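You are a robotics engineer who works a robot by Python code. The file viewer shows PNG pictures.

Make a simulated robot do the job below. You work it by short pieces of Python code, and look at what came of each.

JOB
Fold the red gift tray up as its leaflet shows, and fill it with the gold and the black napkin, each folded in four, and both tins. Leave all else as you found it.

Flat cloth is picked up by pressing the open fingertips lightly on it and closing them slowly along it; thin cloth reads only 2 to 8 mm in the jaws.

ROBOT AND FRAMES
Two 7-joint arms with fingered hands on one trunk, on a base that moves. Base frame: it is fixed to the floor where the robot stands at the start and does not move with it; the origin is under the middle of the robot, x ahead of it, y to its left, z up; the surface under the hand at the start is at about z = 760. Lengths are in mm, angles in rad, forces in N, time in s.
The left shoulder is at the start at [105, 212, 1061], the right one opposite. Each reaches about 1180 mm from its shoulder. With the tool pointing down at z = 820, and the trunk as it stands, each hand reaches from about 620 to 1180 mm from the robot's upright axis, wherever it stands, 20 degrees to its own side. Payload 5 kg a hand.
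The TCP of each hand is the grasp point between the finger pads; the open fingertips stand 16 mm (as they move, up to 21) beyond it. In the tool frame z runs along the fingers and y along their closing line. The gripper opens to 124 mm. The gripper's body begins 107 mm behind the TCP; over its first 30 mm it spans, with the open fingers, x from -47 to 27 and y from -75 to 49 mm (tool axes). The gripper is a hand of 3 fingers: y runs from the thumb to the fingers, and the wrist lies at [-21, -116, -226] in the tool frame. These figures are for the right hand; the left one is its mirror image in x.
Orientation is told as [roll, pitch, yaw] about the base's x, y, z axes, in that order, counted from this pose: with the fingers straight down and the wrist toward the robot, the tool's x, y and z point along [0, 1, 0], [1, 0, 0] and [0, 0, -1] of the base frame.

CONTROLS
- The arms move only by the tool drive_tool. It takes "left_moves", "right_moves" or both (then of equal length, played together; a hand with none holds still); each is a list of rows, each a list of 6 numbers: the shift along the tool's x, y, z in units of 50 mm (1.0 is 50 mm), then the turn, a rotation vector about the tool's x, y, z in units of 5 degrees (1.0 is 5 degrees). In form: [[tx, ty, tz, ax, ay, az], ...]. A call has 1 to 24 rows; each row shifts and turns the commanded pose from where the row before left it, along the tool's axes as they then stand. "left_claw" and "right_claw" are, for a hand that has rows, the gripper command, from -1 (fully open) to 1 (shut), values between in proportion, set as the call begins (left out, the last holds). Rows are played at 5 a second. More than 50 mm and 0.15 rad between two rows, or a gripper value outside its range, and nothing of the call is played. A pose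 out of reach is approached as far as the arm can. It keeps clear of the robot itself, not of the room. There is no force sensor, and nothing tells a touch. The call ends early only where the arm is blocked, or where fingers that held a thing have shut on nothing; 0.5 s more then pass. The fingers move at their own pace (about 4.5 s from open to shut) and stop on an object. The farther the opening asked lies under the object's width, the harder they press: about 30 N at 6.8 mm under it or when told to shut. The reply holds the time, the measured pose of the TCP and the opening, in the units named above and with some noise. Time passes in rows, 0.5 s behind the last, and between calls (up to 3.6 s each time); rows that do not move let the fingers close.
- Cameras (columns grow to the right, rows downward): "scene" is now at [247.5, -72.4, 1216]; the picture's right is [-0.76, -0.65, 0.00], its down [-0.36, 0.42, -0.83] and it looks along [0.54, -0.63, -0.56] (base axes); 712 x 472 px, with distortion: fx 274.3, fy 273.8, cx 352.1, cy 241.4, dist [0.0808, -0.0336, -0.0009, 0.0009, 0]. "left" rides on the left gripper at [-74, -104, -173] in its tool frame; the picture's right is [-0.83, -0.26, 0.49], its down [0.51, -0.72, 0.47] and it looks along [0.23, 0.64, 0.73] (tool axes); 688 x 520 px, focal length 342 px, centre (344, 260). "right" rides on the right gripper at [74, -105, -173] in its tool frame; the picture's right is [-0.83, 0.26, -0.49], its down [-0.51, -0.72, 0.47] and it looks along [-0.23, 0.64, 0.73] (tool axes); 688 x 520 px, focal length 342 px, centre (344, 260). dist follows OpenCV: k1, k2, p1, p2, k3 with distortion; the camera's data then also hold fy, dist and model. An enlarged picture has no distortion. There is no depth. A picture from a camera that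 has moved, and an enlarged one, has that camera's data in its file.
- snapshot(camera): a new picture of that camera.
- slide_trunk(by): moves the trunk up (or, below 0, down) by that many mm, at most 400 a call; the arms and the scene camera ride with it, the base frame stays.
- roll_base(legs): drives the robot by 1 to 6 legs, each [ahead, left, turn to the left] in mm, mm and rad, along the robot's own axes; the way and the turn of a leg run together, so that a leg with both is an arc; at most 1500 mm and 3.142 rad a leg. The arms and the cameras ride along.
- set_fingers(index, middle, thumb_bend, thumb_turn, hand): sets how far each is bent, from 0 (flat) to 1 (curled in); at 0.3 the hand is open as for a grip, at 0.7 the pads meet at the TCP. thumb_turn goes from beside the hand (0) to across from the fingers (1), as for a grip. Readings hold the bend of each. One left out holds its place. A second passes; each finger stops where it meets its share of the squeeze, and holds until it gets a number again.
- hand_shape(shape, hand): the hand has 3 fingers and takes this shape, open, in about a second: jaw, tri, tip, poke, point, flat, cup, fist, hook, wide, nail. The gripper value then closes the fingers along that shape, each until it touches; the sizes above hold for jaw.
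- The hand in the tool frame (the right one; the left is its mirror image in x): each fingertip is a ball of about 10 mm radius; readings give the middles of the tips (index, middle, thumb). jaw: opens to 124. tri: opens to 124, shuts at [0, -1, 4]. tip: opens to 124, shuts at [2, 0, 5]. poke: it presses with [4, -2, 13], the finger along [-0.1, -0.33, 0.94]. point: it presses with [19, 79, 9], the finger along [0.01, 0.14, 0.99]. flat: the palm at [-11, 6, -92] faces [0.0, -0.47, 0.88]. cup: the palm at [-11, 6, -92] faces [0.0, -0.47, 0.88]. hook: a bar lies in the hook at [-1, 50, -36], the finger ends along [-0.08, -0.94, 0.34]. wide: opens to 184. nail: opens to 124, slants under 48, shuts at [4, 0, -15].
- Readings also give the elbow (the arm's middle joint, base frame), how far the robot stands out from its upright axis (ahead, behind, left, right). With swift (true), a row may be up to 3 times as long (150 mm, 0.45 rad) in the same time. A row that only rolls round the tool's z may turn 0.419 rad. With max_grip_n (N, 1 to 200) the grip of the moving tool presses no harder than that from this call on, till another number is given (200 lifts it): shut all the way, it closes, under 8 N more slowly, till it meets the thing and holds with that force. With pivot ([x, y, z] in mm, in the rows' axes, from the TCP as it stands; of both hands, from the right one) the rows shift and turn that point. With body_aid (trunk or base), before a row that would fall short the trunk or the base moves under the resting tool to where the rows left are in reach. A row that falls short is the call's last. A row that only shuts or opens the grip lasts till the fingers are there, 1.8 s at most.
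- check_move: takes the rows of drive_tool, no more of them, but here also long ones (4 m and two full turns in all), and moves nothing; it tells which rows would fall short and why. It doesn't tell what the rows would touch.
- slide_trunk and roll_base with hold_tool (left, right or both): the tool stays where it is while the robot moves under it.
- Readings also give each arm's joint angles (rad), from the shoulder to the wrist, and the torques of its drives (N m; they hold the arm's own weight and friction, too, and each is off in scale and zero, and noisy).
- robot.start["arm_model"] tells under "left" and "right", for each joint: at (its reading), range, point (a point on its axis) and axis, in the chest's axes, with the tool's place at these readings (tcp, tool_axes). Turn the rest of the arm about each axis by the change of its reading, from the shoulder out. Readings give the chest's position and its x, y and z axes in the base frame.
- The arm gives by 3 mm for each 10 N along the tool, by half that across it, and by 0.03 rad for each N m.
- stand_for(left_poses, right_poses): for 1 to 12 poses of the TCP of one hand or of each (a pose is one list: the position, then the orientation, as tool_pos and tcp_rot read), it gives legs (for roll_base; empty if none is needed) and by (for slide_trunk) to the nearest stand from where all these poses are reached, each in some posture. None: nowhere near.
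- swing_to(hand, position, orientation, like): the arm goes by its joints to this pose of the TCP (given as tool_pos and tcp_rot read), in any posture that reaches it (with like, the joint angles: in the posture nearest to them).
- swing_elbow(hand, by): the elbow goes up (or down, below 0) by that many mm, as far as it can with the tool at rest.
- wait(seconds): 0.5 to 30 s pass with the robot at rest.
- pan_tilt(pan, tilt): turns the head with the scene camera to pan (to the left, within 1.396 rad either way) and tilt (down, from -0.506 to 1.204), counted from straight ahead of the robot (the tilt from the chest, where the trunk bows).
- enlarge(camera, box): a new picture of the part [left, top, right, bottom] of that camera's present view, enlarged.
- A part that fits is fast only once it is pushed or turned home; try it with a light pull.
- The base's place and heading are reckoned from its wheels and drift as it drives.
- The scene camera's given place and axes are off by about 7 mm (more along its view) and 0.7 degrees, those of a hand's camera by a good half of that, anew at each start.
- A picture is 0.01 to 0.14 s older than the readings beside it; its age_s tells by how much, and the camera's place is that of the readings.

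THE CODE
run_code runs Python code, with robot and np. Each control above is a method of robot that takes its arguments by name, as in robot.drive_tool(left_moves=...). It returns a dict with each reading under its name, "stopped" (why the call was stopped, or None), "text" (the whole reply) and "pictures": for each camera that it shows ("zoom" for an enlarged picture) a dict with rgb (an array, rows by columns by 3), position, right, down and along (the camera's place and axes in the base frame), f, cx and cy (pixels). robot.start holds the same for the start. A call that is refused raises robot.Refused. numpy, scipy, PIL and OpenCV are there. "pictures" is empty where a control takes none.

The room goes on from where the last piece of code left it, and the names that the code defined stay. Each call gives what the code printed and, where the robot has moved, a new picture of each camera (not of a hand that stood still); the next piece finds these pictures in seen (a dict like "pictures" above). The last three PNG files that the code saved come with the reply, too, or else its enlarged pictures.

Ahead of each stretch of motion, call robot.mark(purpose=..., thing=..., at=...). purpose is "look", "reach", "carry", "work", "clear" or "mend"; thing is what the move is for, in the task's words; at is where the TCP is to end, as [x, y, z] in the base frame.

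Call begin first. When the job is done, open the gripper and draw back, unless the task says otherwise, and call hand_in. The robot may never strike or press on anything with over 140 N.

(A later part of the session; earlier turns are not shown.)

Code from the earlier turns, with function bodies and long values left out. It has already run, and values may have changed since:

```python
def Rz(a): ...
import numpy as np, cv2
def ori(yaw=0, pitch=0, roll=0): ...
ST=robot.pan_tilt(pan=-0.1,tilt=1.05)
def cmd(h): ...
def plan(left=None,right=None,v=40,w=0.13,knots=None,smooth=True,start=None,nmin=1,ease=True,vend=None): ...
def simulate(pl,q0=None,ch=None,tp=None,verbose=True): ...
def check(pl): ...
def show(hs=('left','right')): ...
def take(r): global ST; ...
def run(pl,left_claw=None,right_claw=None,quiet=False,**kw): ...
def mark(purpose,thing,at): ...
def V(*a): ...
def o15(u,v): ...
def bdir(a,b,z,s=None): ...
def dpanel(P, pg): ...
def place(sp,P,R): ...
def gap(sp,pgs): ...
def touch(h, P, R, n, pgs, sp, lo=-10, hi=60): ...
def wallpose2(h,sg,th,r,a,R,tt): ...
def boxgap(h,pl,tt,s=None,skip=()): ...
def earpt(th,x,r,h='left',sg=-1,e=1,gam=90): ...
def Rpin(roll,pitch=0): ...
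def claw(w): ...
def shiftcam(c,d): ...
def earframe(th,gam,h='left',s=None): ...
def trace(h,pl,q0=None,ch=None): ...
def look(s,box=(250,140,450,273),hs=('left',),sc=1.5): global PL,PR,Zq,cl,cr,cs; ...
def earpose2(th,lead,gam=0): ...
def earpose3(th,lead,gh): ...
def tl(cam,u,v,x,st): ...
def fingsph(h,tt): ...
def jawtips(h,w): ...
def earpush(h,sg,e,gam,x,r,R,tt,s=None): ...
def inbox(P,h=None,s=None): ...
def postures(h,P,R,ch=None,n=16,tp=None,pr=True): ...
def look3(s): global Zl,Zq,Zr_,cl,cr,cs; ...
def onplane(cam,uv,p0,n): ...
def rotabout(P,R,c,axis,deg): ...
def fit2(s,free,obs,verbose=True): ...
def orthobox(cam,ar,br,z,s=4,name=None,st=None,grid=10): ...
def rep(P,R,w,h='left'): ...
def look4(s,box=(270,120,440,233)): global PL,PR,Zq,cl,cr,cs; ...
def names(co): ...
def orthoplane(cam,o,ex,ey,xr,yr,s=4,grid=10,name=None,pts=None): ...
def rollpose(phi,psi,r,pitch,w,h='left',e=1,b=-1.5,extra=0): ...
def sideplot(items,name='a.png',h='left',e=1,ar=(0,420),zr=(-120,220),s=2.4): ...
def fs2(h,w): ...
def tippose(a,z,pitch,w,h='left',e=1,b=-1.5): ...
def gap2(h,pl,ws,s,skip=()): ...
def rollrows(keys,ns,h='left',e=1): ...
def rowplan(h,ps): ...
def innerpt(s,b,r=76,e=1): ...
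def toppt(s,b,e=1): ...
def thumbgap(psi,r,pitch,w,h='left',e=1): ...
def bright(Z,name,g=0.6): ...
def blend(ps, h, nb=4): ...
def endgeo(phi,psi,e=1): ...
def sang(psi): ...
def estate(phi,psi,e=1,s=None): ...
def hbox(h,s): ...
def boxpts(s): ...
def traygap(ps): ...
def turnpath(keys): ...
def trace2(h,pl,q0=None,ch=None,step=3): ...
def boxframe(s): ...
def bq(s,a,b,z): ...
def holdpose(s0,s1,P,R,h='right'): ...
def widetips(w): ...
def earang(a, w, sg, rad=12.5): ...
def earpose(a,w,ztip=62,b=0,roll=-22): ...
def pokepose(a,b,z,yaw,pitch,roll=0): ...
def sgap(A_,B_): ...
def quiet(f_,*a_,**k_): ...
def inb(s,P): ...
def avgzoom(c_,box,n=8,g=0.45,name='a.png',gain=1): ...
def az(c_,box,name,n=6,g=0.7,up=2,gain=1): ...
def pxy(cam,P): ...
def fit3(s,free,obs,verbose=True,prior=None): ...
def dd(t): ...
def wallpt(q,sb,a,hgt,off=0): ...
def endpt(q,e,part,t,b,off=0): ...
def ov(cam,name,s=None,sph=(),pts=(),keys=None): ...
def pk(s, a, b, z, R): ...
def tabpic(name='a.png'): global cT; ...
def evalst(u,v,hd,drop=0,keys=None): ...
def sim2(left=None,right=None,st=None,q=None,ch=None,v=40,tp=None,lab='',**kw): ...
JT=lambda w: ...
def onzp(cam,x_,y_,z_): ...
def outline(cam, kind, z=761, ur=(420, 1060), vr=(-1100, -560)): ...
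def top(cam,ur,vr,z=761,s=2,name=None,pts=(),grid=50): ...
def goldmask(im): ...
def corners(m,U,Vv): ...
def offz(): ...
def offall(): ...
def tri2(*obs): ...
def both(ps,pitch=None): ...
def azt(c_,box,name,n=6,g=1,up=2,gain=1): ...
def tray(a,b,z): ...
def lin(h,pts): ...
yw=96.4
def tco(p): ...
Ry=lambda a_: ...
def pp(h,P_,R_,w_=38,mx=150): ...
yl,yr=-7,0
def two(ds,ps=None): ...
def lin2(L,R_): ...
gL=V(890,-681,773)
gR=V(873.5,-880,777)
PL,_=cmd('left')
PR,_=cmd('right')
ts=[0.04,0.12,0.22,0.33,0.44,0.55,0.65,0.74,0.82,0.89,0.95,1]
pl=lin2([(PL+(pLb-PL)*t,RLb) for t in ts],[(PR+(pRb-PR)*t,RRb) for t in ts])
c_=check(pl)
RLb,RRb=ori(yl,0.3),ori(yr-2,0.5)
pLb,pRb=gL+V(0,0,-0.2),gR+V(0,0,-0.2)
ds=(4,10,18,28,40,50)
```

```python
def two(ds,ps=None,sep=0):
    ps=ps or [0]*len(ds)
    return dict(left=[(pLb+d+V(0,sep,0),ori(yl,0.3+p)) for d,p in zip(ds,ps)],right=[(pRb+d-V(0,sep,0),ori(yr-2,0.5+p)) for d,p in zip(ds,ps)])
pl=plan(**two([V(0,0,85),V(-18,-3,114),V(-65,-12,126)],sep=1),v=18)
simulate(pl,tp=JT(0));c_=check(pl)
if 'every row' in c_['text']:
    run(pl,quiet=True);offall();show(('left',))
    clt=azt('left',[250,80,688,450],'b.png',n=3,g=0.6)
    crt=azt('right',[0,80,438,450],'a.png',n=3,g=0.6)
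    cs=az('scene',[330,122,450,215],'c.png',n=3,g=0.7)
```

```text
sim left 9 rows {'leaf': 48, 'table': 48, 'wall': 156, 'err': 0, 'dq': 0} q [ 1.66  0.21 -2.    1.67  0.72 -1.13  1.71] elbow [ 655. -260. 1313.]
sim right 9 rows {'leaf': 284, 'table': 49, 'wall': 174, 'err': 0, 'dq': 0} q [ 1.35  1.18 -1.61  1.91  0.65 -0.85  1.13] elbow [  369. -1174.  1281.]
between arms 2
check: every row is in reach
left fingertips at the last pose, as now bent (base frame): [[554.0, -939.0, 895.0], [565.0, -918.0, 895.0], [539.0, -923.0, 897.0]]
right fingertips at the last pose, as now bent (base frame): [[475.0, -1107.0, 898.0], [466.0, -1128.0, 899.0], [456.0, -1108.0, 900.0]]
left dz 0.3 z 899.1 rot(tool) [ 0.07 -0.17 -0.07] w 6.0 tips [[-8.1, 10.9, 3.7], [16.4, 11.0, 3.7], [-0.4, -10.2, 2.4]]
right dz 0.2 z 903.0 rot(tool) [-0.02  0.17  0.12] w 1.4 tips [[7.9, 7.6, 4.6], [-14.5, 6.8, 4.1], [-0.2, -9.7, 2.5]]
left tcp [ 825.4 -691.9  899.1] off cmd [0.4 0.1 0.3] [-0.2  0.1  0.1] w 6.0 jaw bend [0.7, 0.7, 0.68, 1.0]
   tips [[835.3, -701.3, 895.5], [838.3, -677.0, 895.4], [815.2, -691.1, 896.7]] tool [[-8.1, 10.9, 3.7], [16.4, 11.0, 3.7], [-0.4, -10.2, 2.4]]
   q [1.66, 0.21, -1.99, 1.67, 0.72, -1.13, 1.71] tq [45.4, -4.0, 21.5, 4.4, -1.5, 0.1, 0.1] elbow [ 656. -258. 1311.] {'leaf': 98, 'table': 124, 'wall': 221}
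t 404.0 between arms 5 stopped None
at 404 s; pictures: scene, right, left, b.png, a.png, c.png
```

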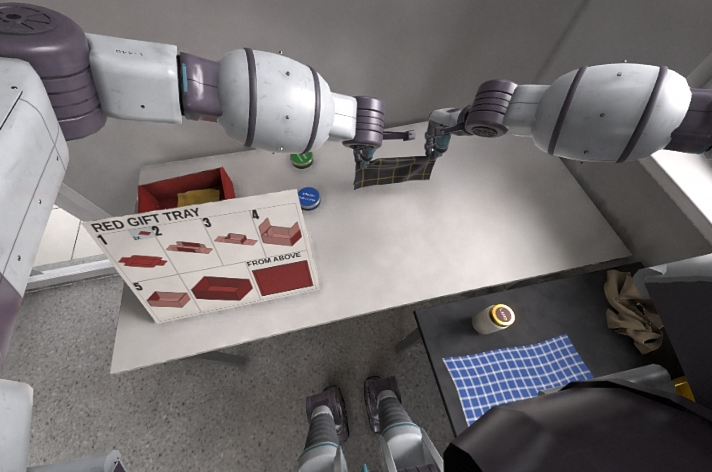

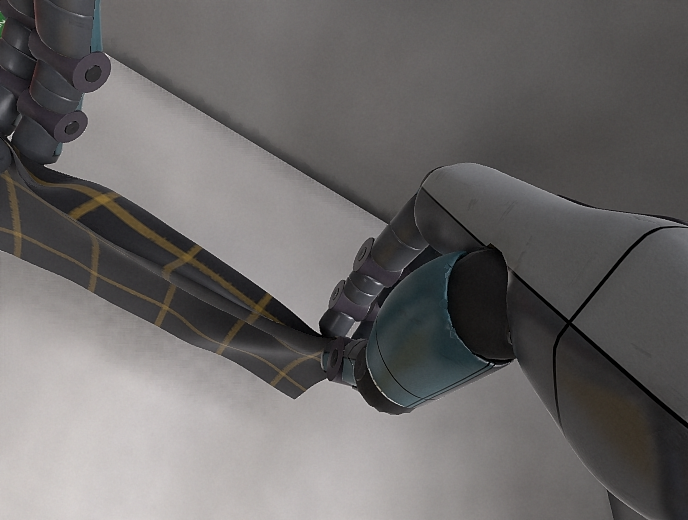

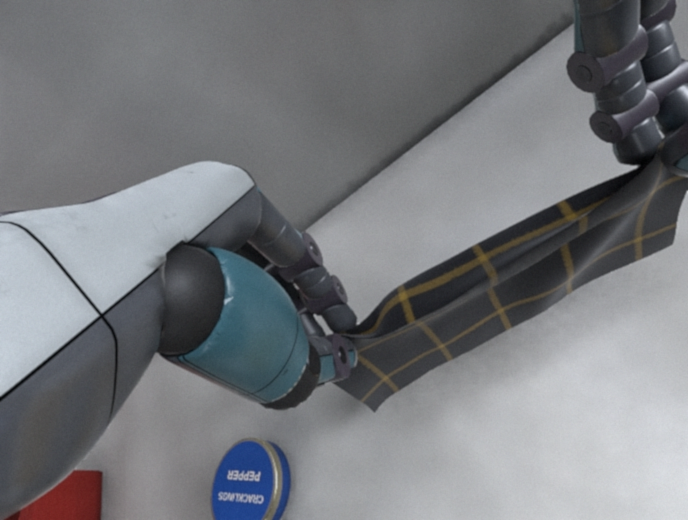

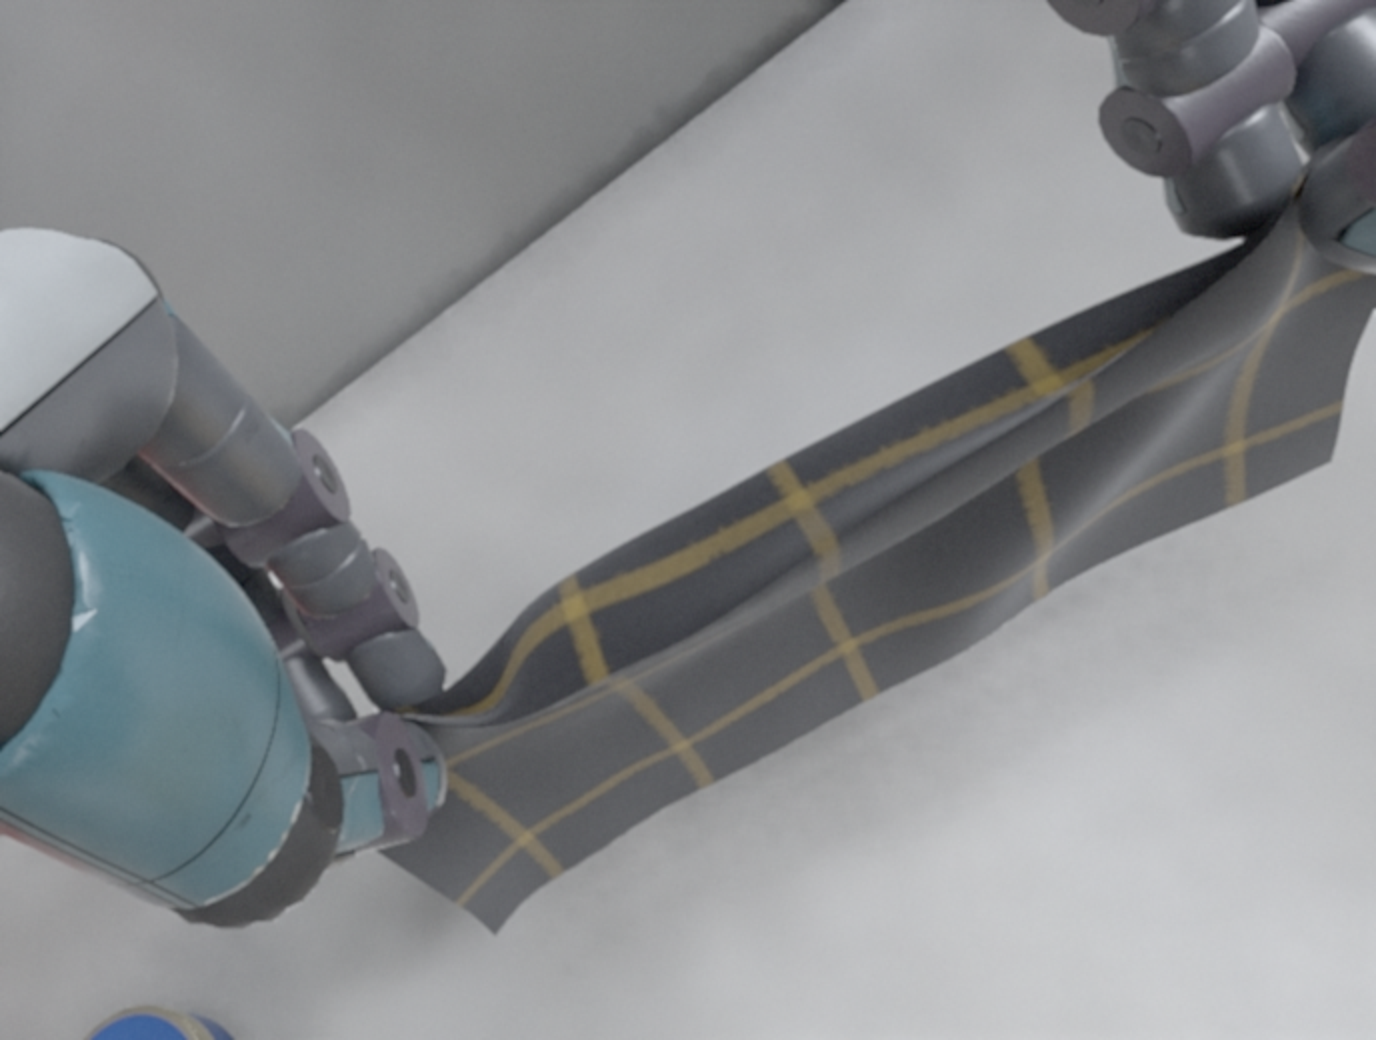

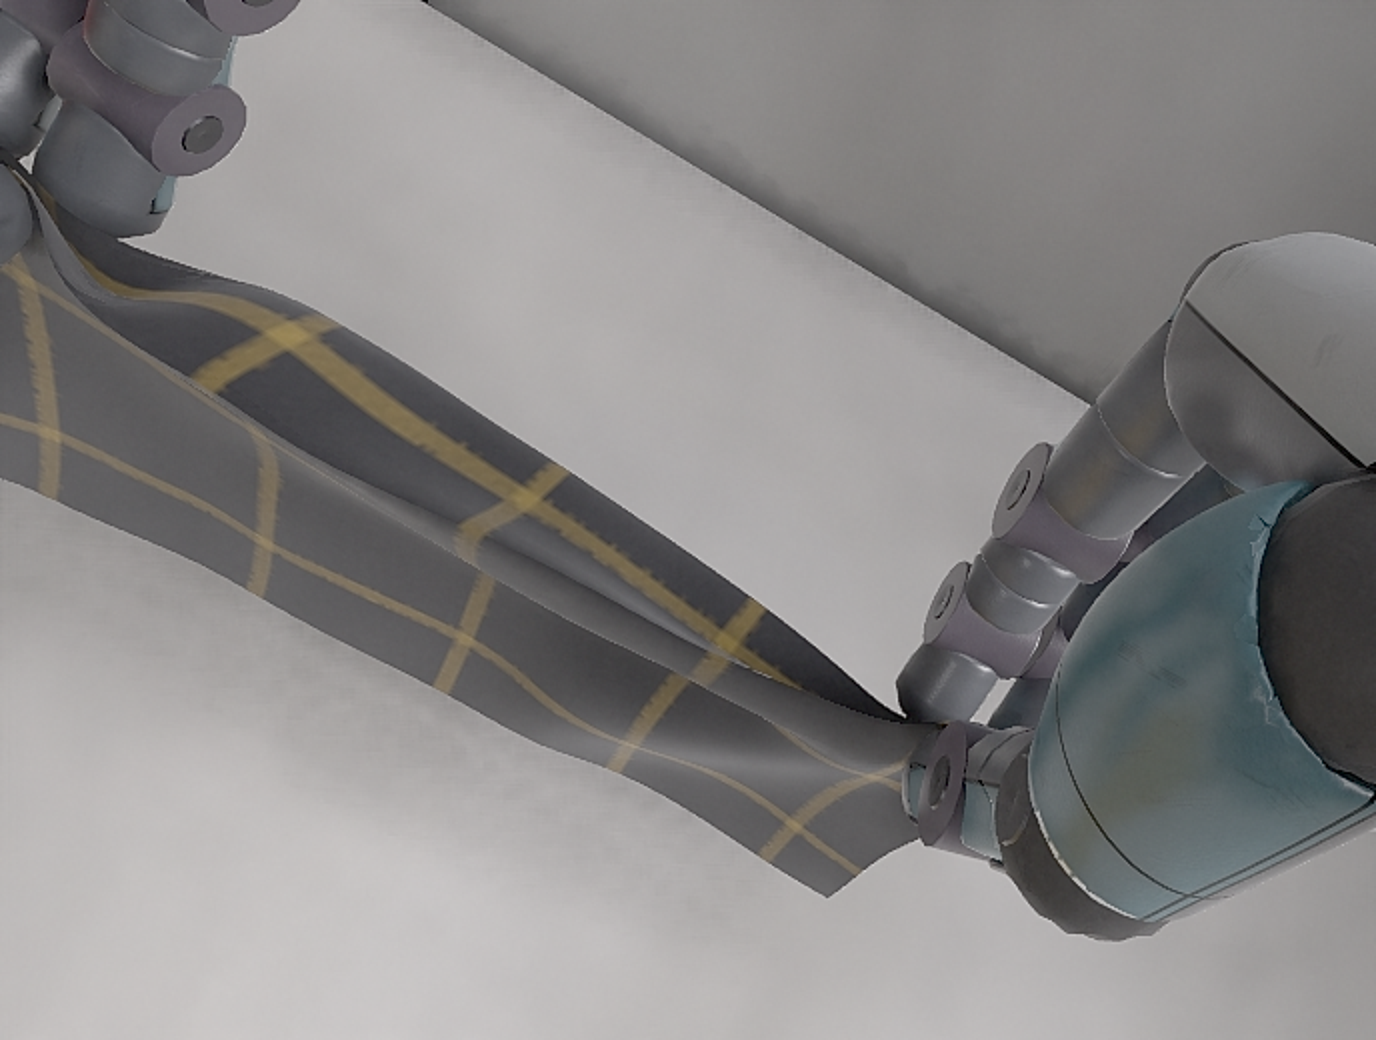

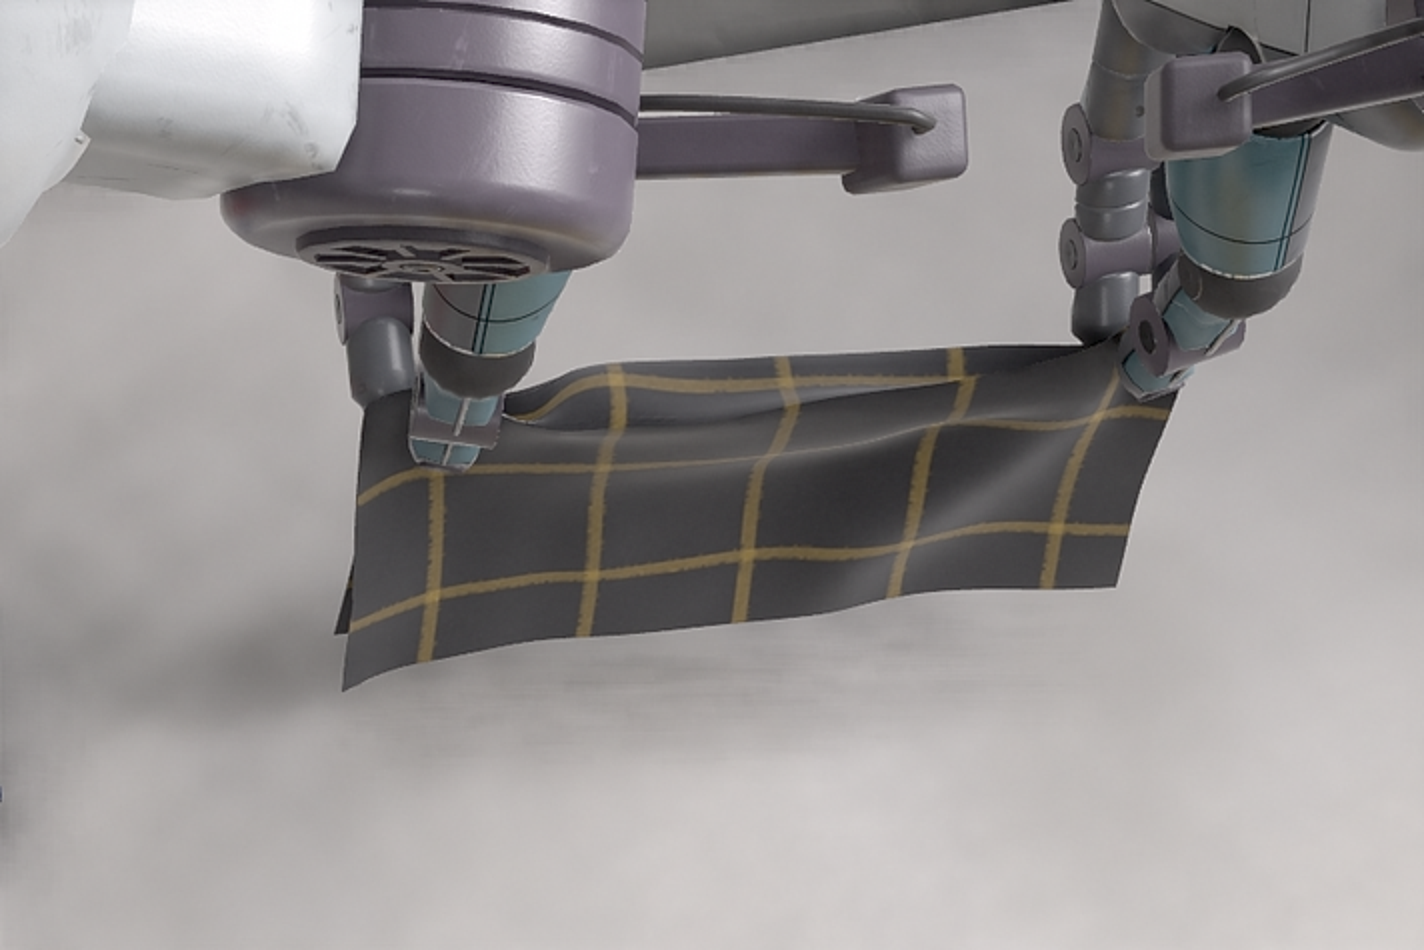

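```python
cs_=dict(shiftcam(cs,V(3,5,0)));cs_['up']=cs['up']
for nm,o in dict(nl=[(cs_,(343,691)),(clt,(496,934))],nr=[(cs_,(1116,587)),(crt,(828,897))],mid=[(cs_,(738,622)),(clt,(870,695))],mid2=[(cs_,(738,622)),(crt,(443,690))]).items():
    p,e=tri2(*o);print(nm,p.round(),e)
print(cmd('left')[0],cmd('right')[0])
ST0={h:cmd(h) for h in ('left','right')};Q0={h:np.array(ST[h+'_joint angles']) for h in ('left','right')}
ds=[V(-58,-18,104),V(-20,-32,88),V(14,-45,64),V(42,-55,34),V(58,-60,12)]
st,q=sim2(**two(ds,[0,-2,-5,-8,-10],sep=1),st=ST0,q=Q0,tp=JT(0),lab='lay',v=20)
```

```text
nl [ 803. -666.  798.] [4.2, 4.2]
nr [ 801. -920.  778.] [5.1, 5.1]
mid [ 805. -792.  793.] [5.3, 5.3]
mid2 [ 802. -791.  800.] [5.6, 5.6]
[ 825.  -692.   898.8] [ 808.5 -893.   902.8]
-- lay
sim left 11 rows {'leaf': 54, 'table': 7, 'wall': 80, 'err': 0, 'dq': 1} q [ 1.47 -0.07 -1.95  0.88  1.09 -0.86  1.16] elbow [ 634. -392. 1221.]
sim right 11 rows {'leaf': 292, 'table': 11, 'wall': 99, 'err': 0, 'dq': 1} q [ 1.35  0.87 -1.68  1.26  1.11 -0.7   0.67] elbow [  481. -1089.  1232.]
between arms 1
at 404 s; pictures: none, as the robot has not moved
```

```python
c0=(pLb+pRb)/2;hv=(pLb-pRb)/2+V(0,1,0)
def rig(c,dz,phi,p=0):
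    Rp=Rz(np.radians(phi));cc=V(c[0],c[1],c0[2]+dz)
    return (cc+Rp@hv,ori(yl+phi,0.3+p)),(cc-Rp@hv,ori(yr-2+phi,0.5+p))
def path(items):
    L=[rig(*i) for i in items];return dict(left=[a for a,b in L],right=[b for a,b in L])
phi=20;ef=V(np.cos(np.radians(phi-4.7)),np.sin(np.radians(phi-4.7)),0)
cA=V(775,-830,0)   # where the hems are to land
items=[(V(795,-812,0),120,10),(cA+ef*8,106,18),(cA+ef*20,93,20),(cA+ef*44,84,20,-2),(cA+ef*72,66,20,-5),(cA+ef*95,40,20,-8),(cA+ef*108,17,20,-10),(cA+ef*118,10,20,-10)]
st,q=sim2(**path(items),st=ST0,q=Q0,tp=JT(0),lab='lay',v=18)
print(st['left'][0],st['right'][0])
c2=cA+ef*78;y2=-94.7+phi
st,q=sim2(left=[(st['left'][0]+V(5,0,40),ori(5,0)),(V(870,-770,845),ori(-35,0)),(V(c2[0],c2[1],820),ori(y2,0))],right=[(st['right'][0]+V(5,0,40),ori(18,0)),(V(880,-990,860),ori(20,0)),(V(800,-1060,880),ori(20,0))],st=st,q=q,tp=JT(36),lab='to 2nd')
st,q=sim2(left=[(V(c2[0],c2[1],771),ori(y2,0))],st=st,q=q,tp=JT(36),lab='down')
st,q=sim2(left=[(V(c2[0],c2[1],915),ori(y2,0))],st=st,q=q,tp=JT(0),lab='up')
st,q=sim2(left=[(V(865,-720,955),ori(-35,0)),(V(880,-540,990),ori(20,0)),(V(875,-370,1005),ori(70,0)),(tray(-50,0,990),ori(yw,0))],st=st,q=q,tp=JT(0),lab='carry')
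```

```text
-- lay
sim left 15 rows {'leaf': 24, 'table': 5, 'wall': 167, 'err': 0, 'dq': 1} q [ 1.46  0.07 -1.94  1.25  0.88 -1.16  1.74] elbow [ 640. -327. 1220.]
sim right 15 rows {'leaf': 292, 'table': 9, 'wall': 113, 'err': 0, 'dq': 1} q [ 1.39  0.86 -1.76  1.29  1.32 -0.6   0.25] elbow [  489. -1086.  1242.]
between arms 1
[ 862.1972151  -701.60220553  782.8       ] [ 915.43833566 -896.12375468  786.8       ]
-- to 2nd
sim left 14 rows {'leaf': 24, 'table': 2, 'wall': 167, 'err': 0, 'dq': 4} q [ 1.53  0.02 -1.99  1.11  1.77 -0.46 -0.31] elbow [ 647. -349. 1249.]
sim right 14 rows {'leaf': 345, 'table': 6, 'wall': 113, 'err': 0, 'dq': 1} q [ 1.42  1.32 -1.73  1.6   1.54 -0.45 -0.11] elbow [  314. -1200.  1311.]
between arms 1
-- down
sim left 2 rows {'leaf': 25, 'table': -5, 'wall': 198, 'err': 0, 'dq': 1} q [ 1.44 -0.01 -1.98  1.01  1.79 -0.45 -0.41] elbow [ 634. -362. 1209.]
sim right 2 rows {'leaf': 500, 'table': 104, 'wall': 244, 'err': 0, 'dq': 0} q [ 1.42  1.32 -1.73  1.6   1.54 -0.45 -0.11] elbow [  314. -1200.  1311.]
between arms 166
-- up
sim left 6 rows {'leaf': 25, 'table': -5, 'wall': 198, 'err': 0, 'dq': 1} q [ 1.68  0.07 -1.99  1.25  1.77 -0.51 -0.2 ] elbow [ 660. -328. 1318.]
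sim right 6 rows {'leaf': 500, 'table': 104, 'wall': 244, 'err': 0, 'dq': 0} q [ 1.42  1.32 -1.73  1.6   1.54 -0.45 -0.11] elbow [  314. -1200.  1311.]
between arms 160
-- carry
sim left 25 rows {'leaf': 136, 'table': 139, 'wall': 116, 'err': 0, 'dq': 4} q [ 1.88  0.68 -2.09  1.6   1.34 -1.69  2.62] elbow [ 577.  -49. 1400.]
sim right 25 rows {'leaf': 500, 'table': 104, 'wall': 244, 'err': 0, 'dq': 0} q [ 1.42  1.32 -1.73  1.6   1.54 -0.45 -0.11] elbow [  314. -1200.  1311.]
between arms 163
at 404 s; pictures: none, as the robot has not moved
```

```python
cA=V(783,-843,0)
items=[(V(798,-820,0),120,10),(cA+ef*8,106,18),(cA+ef*20,93,20),(cA+ef*44,84,20,-2),(cA+ef*72,66,20,-5),(cA+ef*95,41,20,-8),(cA+ef*108,19,20,-10),(cA+ef*118,11,20,-10)]
pl=plan(**path(items),v=17)
simulate(pl,tp=JT(0));c_=check(pl)
if 'every row' in c_['text']:
    mark('work','black napkin',pl['left'][-1][0])
    run(pl,quiet=True);offall();show(('left',))
    clt=azt('left',[250,120,688,520],'b.png',n=3,g=0.6)
    crt=azt('right',[0,120,438,520],'a.png',n=3,g=0.6)
    cs=az('scene',[335,132,455,225],'c.png',n=3,g=0.7)
```

```text
sim left 16 rows {'leaf': 30, 'table': 6, 'wall': 159, 'err': 0, 'dq': 1} q [ 1.46  0.04 -1.93  1.2   0.89 -1.15  1.72] elbow [ 639. -342. 1218.]
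sim right 16 rows {'leaf': 292, 'table': 10, 'wall': 105, 'err': 0, 'dq': 1} q [ 1.4   0.85 -1.75  1.25  1.37 -0.6   0.19] elbow [  491. -1084.  1242.]
between arms 1
check: every row is in reach
left fingertips at the last pose, as now bent (base frame): [[591.0, -973.0, 778.0], [595.0, -949.0, 778.0], [573.0, -963.0, 783.0]]
right fingertips at the last pose, as now bent (base frame): [[575.0, -1157.0, 781.0], [573.0, -1180.0, 783.0], [557.0, -1165.0, 786.0]]
left dz 1.1 z 784.9 rot(tool) [-0.13  0.22 -0.07] w 6.0 tips [[-9.0, 9.8, 3.7], [16.4, 11.0, 3.7], [-0.4, -10.2, 2.4]]
right dz 0.5 z 788.3 rot(tool) [-0.39  0.12  0.  ] w 1.4 tips [[7.9, 7.6, 4.6], [-14.5, 6.8, 4.1], [-0.2, -9.7, 2.5]]
left tcp [ 870.4 -714.5  784.9] off cmd [0.2 0.1 1.1] [ 0.2 -0.1  0. ] w 6.0 jaw bend [0.7, 0.7, 0.68, 1.0]
   tips [[881.2, -721.2, 779.6], [876.7, -696.2, 779.5], [860.3, -717.3, 784.2]] tool [[-9.0, 9.8, 3.7], [16.4, 11.0, 3.7], [-0.4, -10.2, 2.4]]
   q [1.46, 0.04, -1.93, 1.2, 0.89, -1.15, 1.72] tq [47.2, -6.4, 18.8, 4.3, -1.2, 0.2, 0.1] elbow [ 639. -344. 1219.] {'leaf': 32, 'table': 8, 'wall': 159}
t 408.8 between arms 1 stopped None
at 409 s; pictures: scene, right, left, b.png, a.png, c.png
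```

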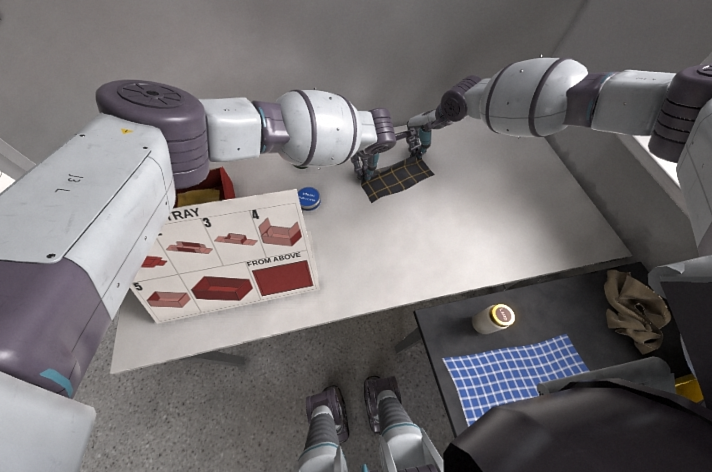

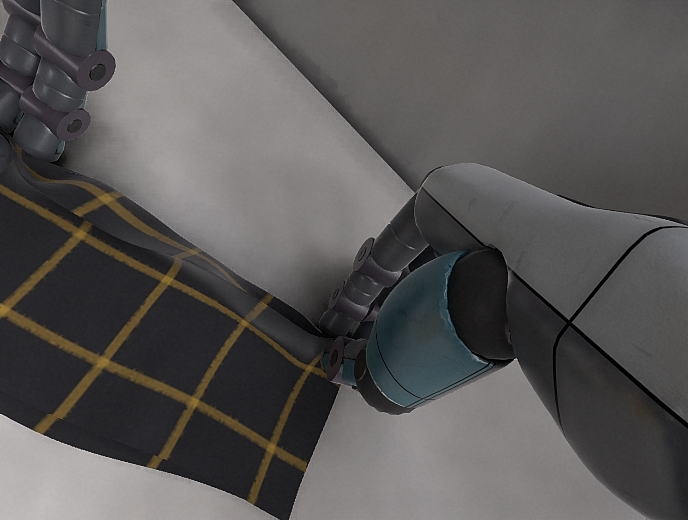

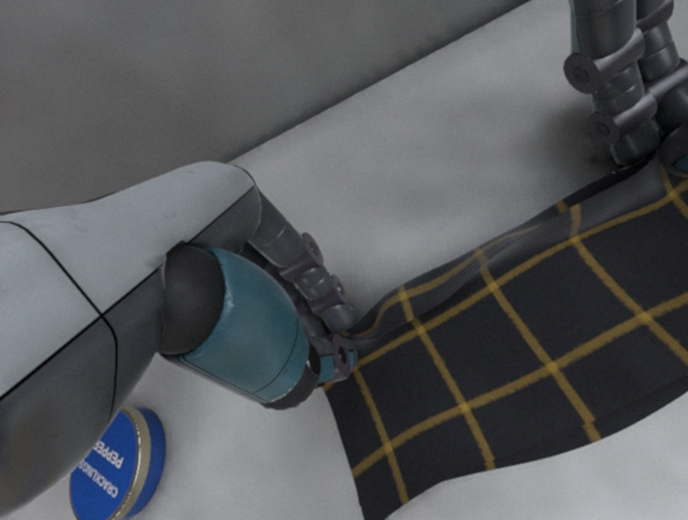

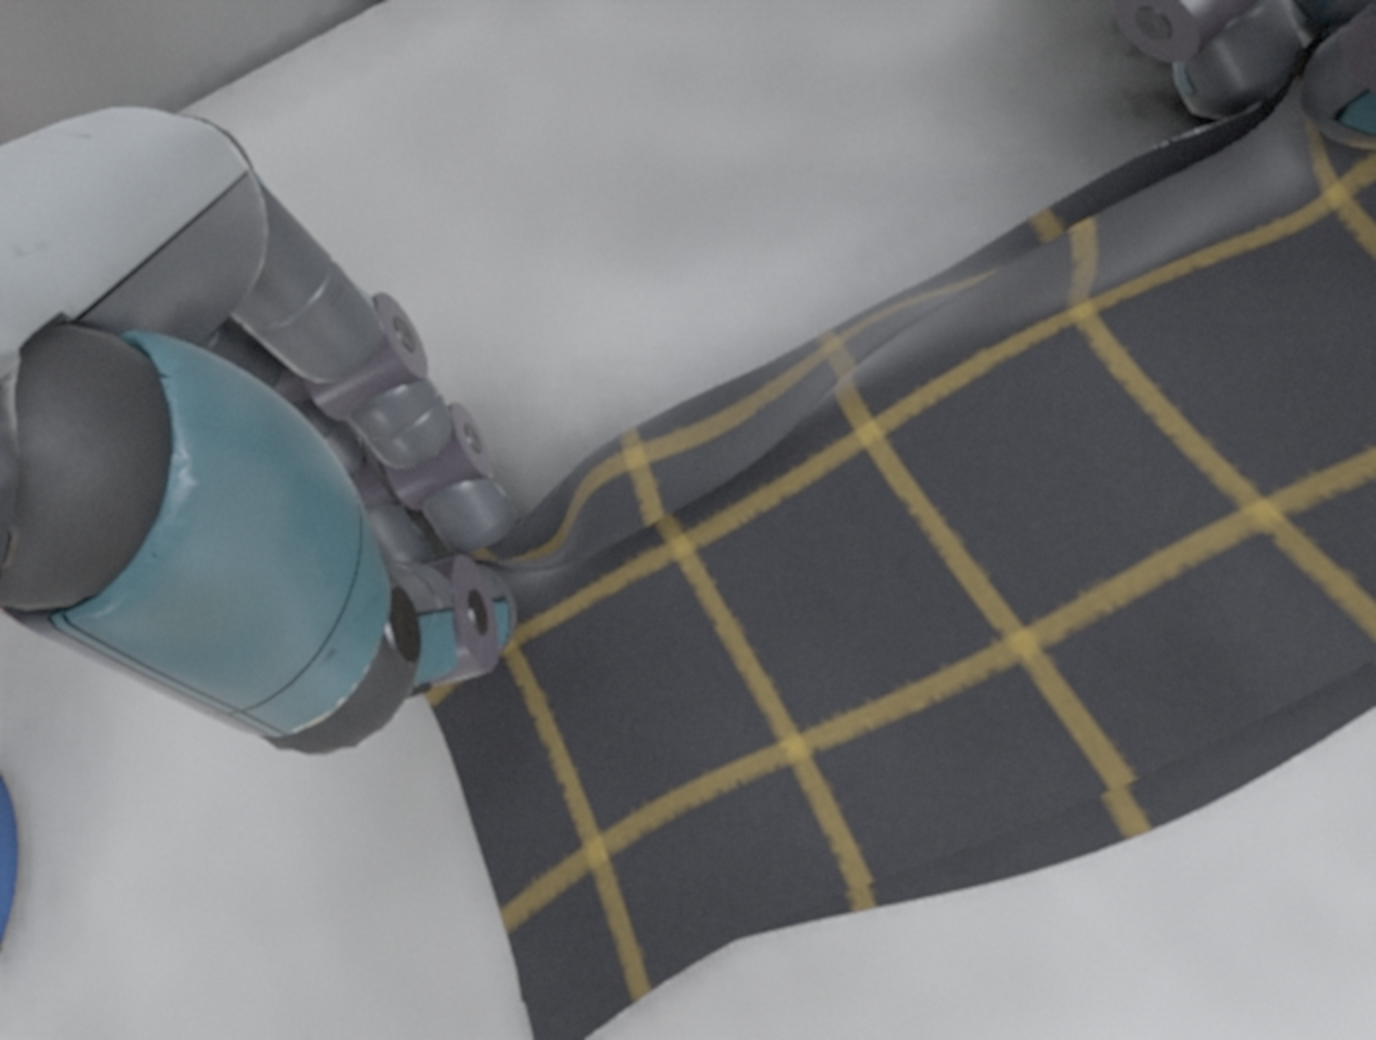

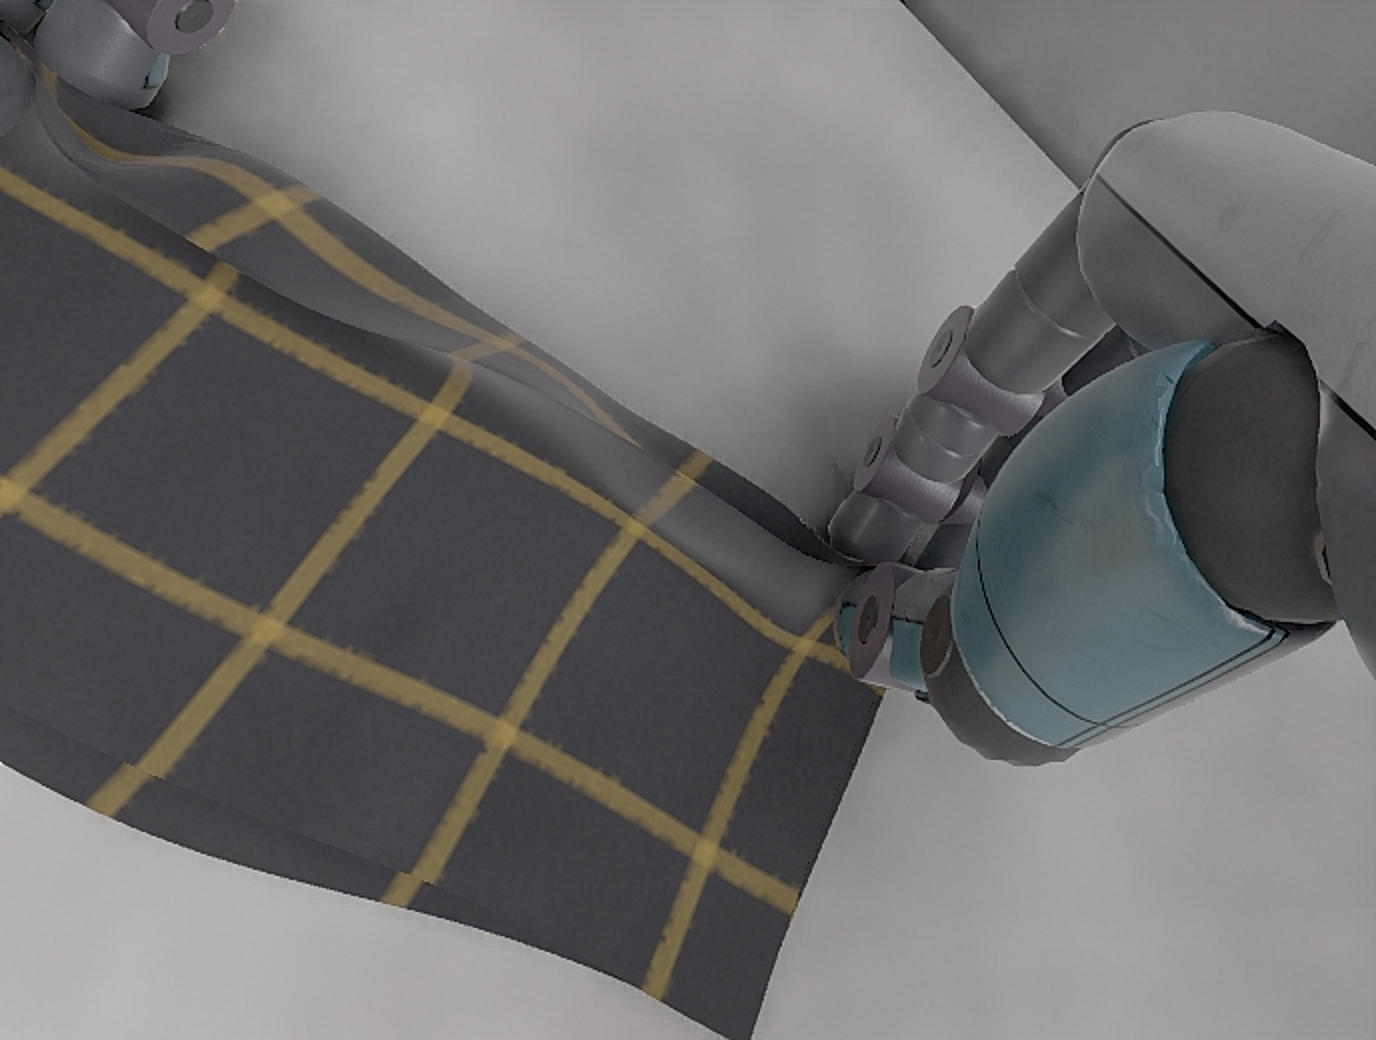

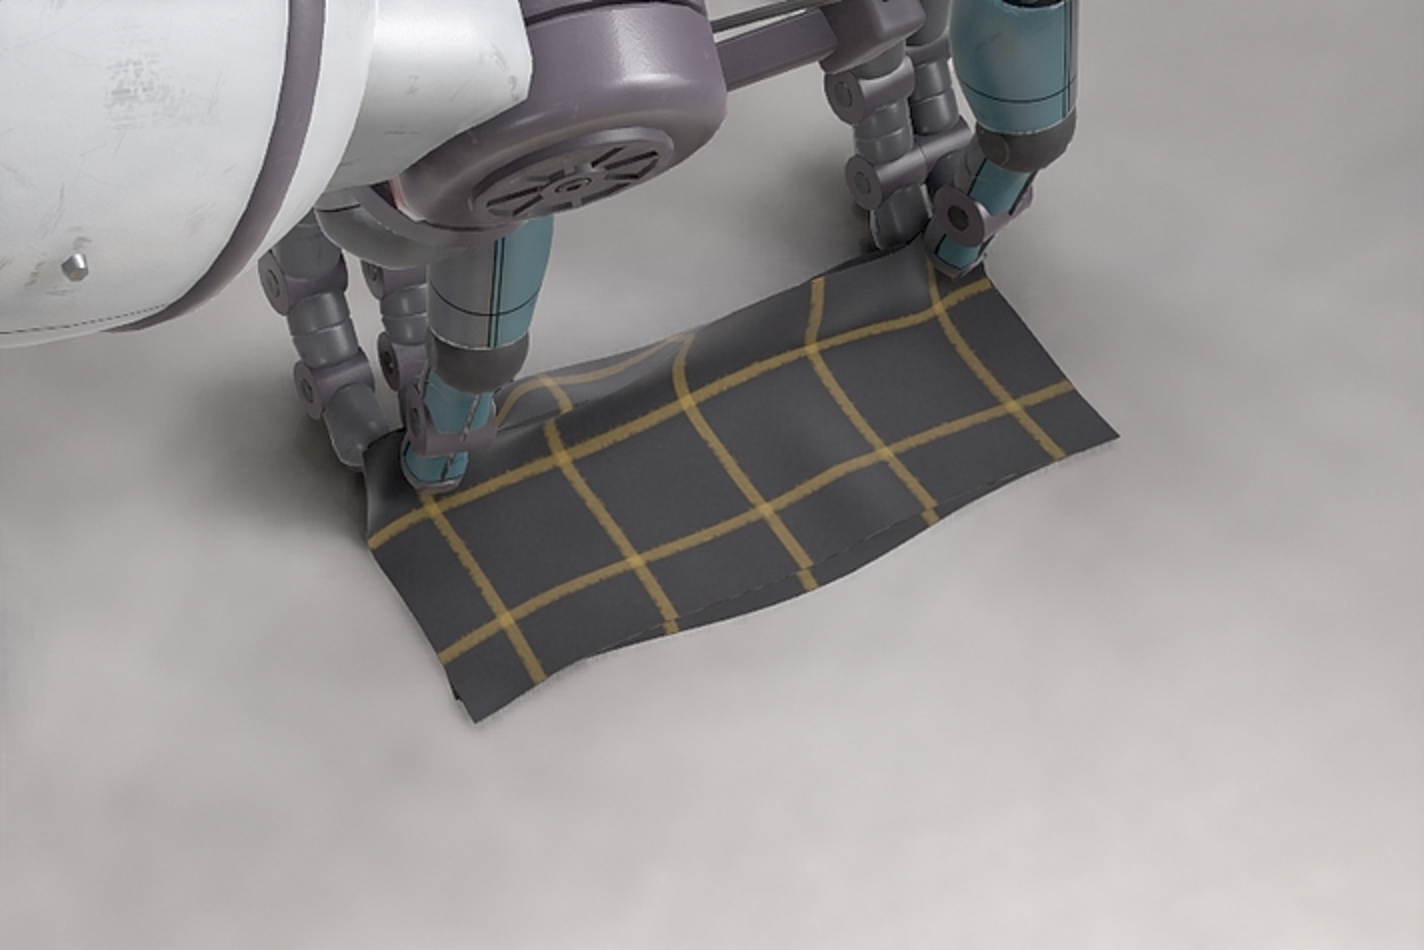

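```python
it=[(120,11,-10),(124,10.5,-10),(130,10,-9),(137,9.5,-8),(144,9,-7),(151,9,-6),(157,10,-5),(161,15,-4),(162,27,-3),(160,44,-1),(156,56,0)]
pp_=path([(cA+ef*a,z_,20,p) for a,z_,p in it])
pl=lin2(pp_['left'],pp_['right'])
simulate(pl,tp=JT(44));c_=check(pl)
if 'every row' in c_['text']:
    mark('clear','black napkin',pl['left'][-1][0])
    run(pl,left_claw=claw(48),right_claw=claw(44),max_grip_n=20,quiet=True);offall();show(('left',))
    clt=azt('left',[250,150,688,520],'b.png',n=3,g=0.6)
    crt=azt('right',[0,150,438,520],'a.png',n=3,g=0.6)
    cs=az('scene',[335,132,455,225],'c.png',n=3,g=0.7)
```

```text
sim left 11 rows {'leaf': 31, 'table': 2, 'wall': 128, 'err': 0, 'dq': 1} q [ 1.53  0.05 -1.96  1.26  0.76 -1.19  1.82] elbow [ 648. -337. 1248.]
sim right 11 rows {'leaf': 361, 'table': 6, 'wall': 73, 'err': 0, 'dq': 1} q [ 1.42  0.88 -1.73  1.31  1.29 -0.47  0.27] elbow [  483. -1095.  1254.]
between arms 1
check: every row is in reach
left fingertips at the last pose, as now bent (base frame): [[630.0, -977.0, 825.0], [634.0, -952.0, 825.0], [611.0, -966.0, 827.0]]
right fingertips at the last pose, as now bent (base frame): [[614.0, -1160.0, 828.0], [612.0, -1183.0, 829.0], [596.0, -1168.0, 830.0]]
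left dz -0.7 z 828.1 rot(tool) [ 0.13 -0.    0.1 ] w 47.0 tips [[-8.8, 33.5, 5.1], [16.7, 33.9, 5.6], [-0.1, -34.7, 4.5]]
right dz -0.4 z 832.4 rot(tool) [0.1  0.17 0.  ] w 42.2 tips [[8.2, 31.5, 5.0], [-15.7, 31.8, 5.3], [-0.5, -32.8, 4.1]]
left tcp [ 906.5 -704.4  828.1] off cmd [-0.4  0.2 -0.7] [-0.   0.1 -0.1] w 47.0 jaw bend [0.55, 0.55, 0.55, 1.0]
   tips [[941.1, -705.4, 823.1], [935.8, -680.5, 822.6], [872.7, -712.2, 823.5]] tool [[-8.8, 33.5, 5.1], [16.7, 33.9, 5.6], [-0.1, -34.7, 4.5]]
   q [1.52, 0.05, -1.96, 1.26, 0.76, -1.19, 1.82] tq [48.7, -5.5, 19.5, 4.0, -1.6, -0.1, 0.1] elbow [ 648. -337. 1247.] {'leaf': 54, 'table': 51, 'wall': 140}
t 412.2 between arms 5 stopped None
at 412 s; pictures: scene, right, left, b.png, a.png, c.png
```

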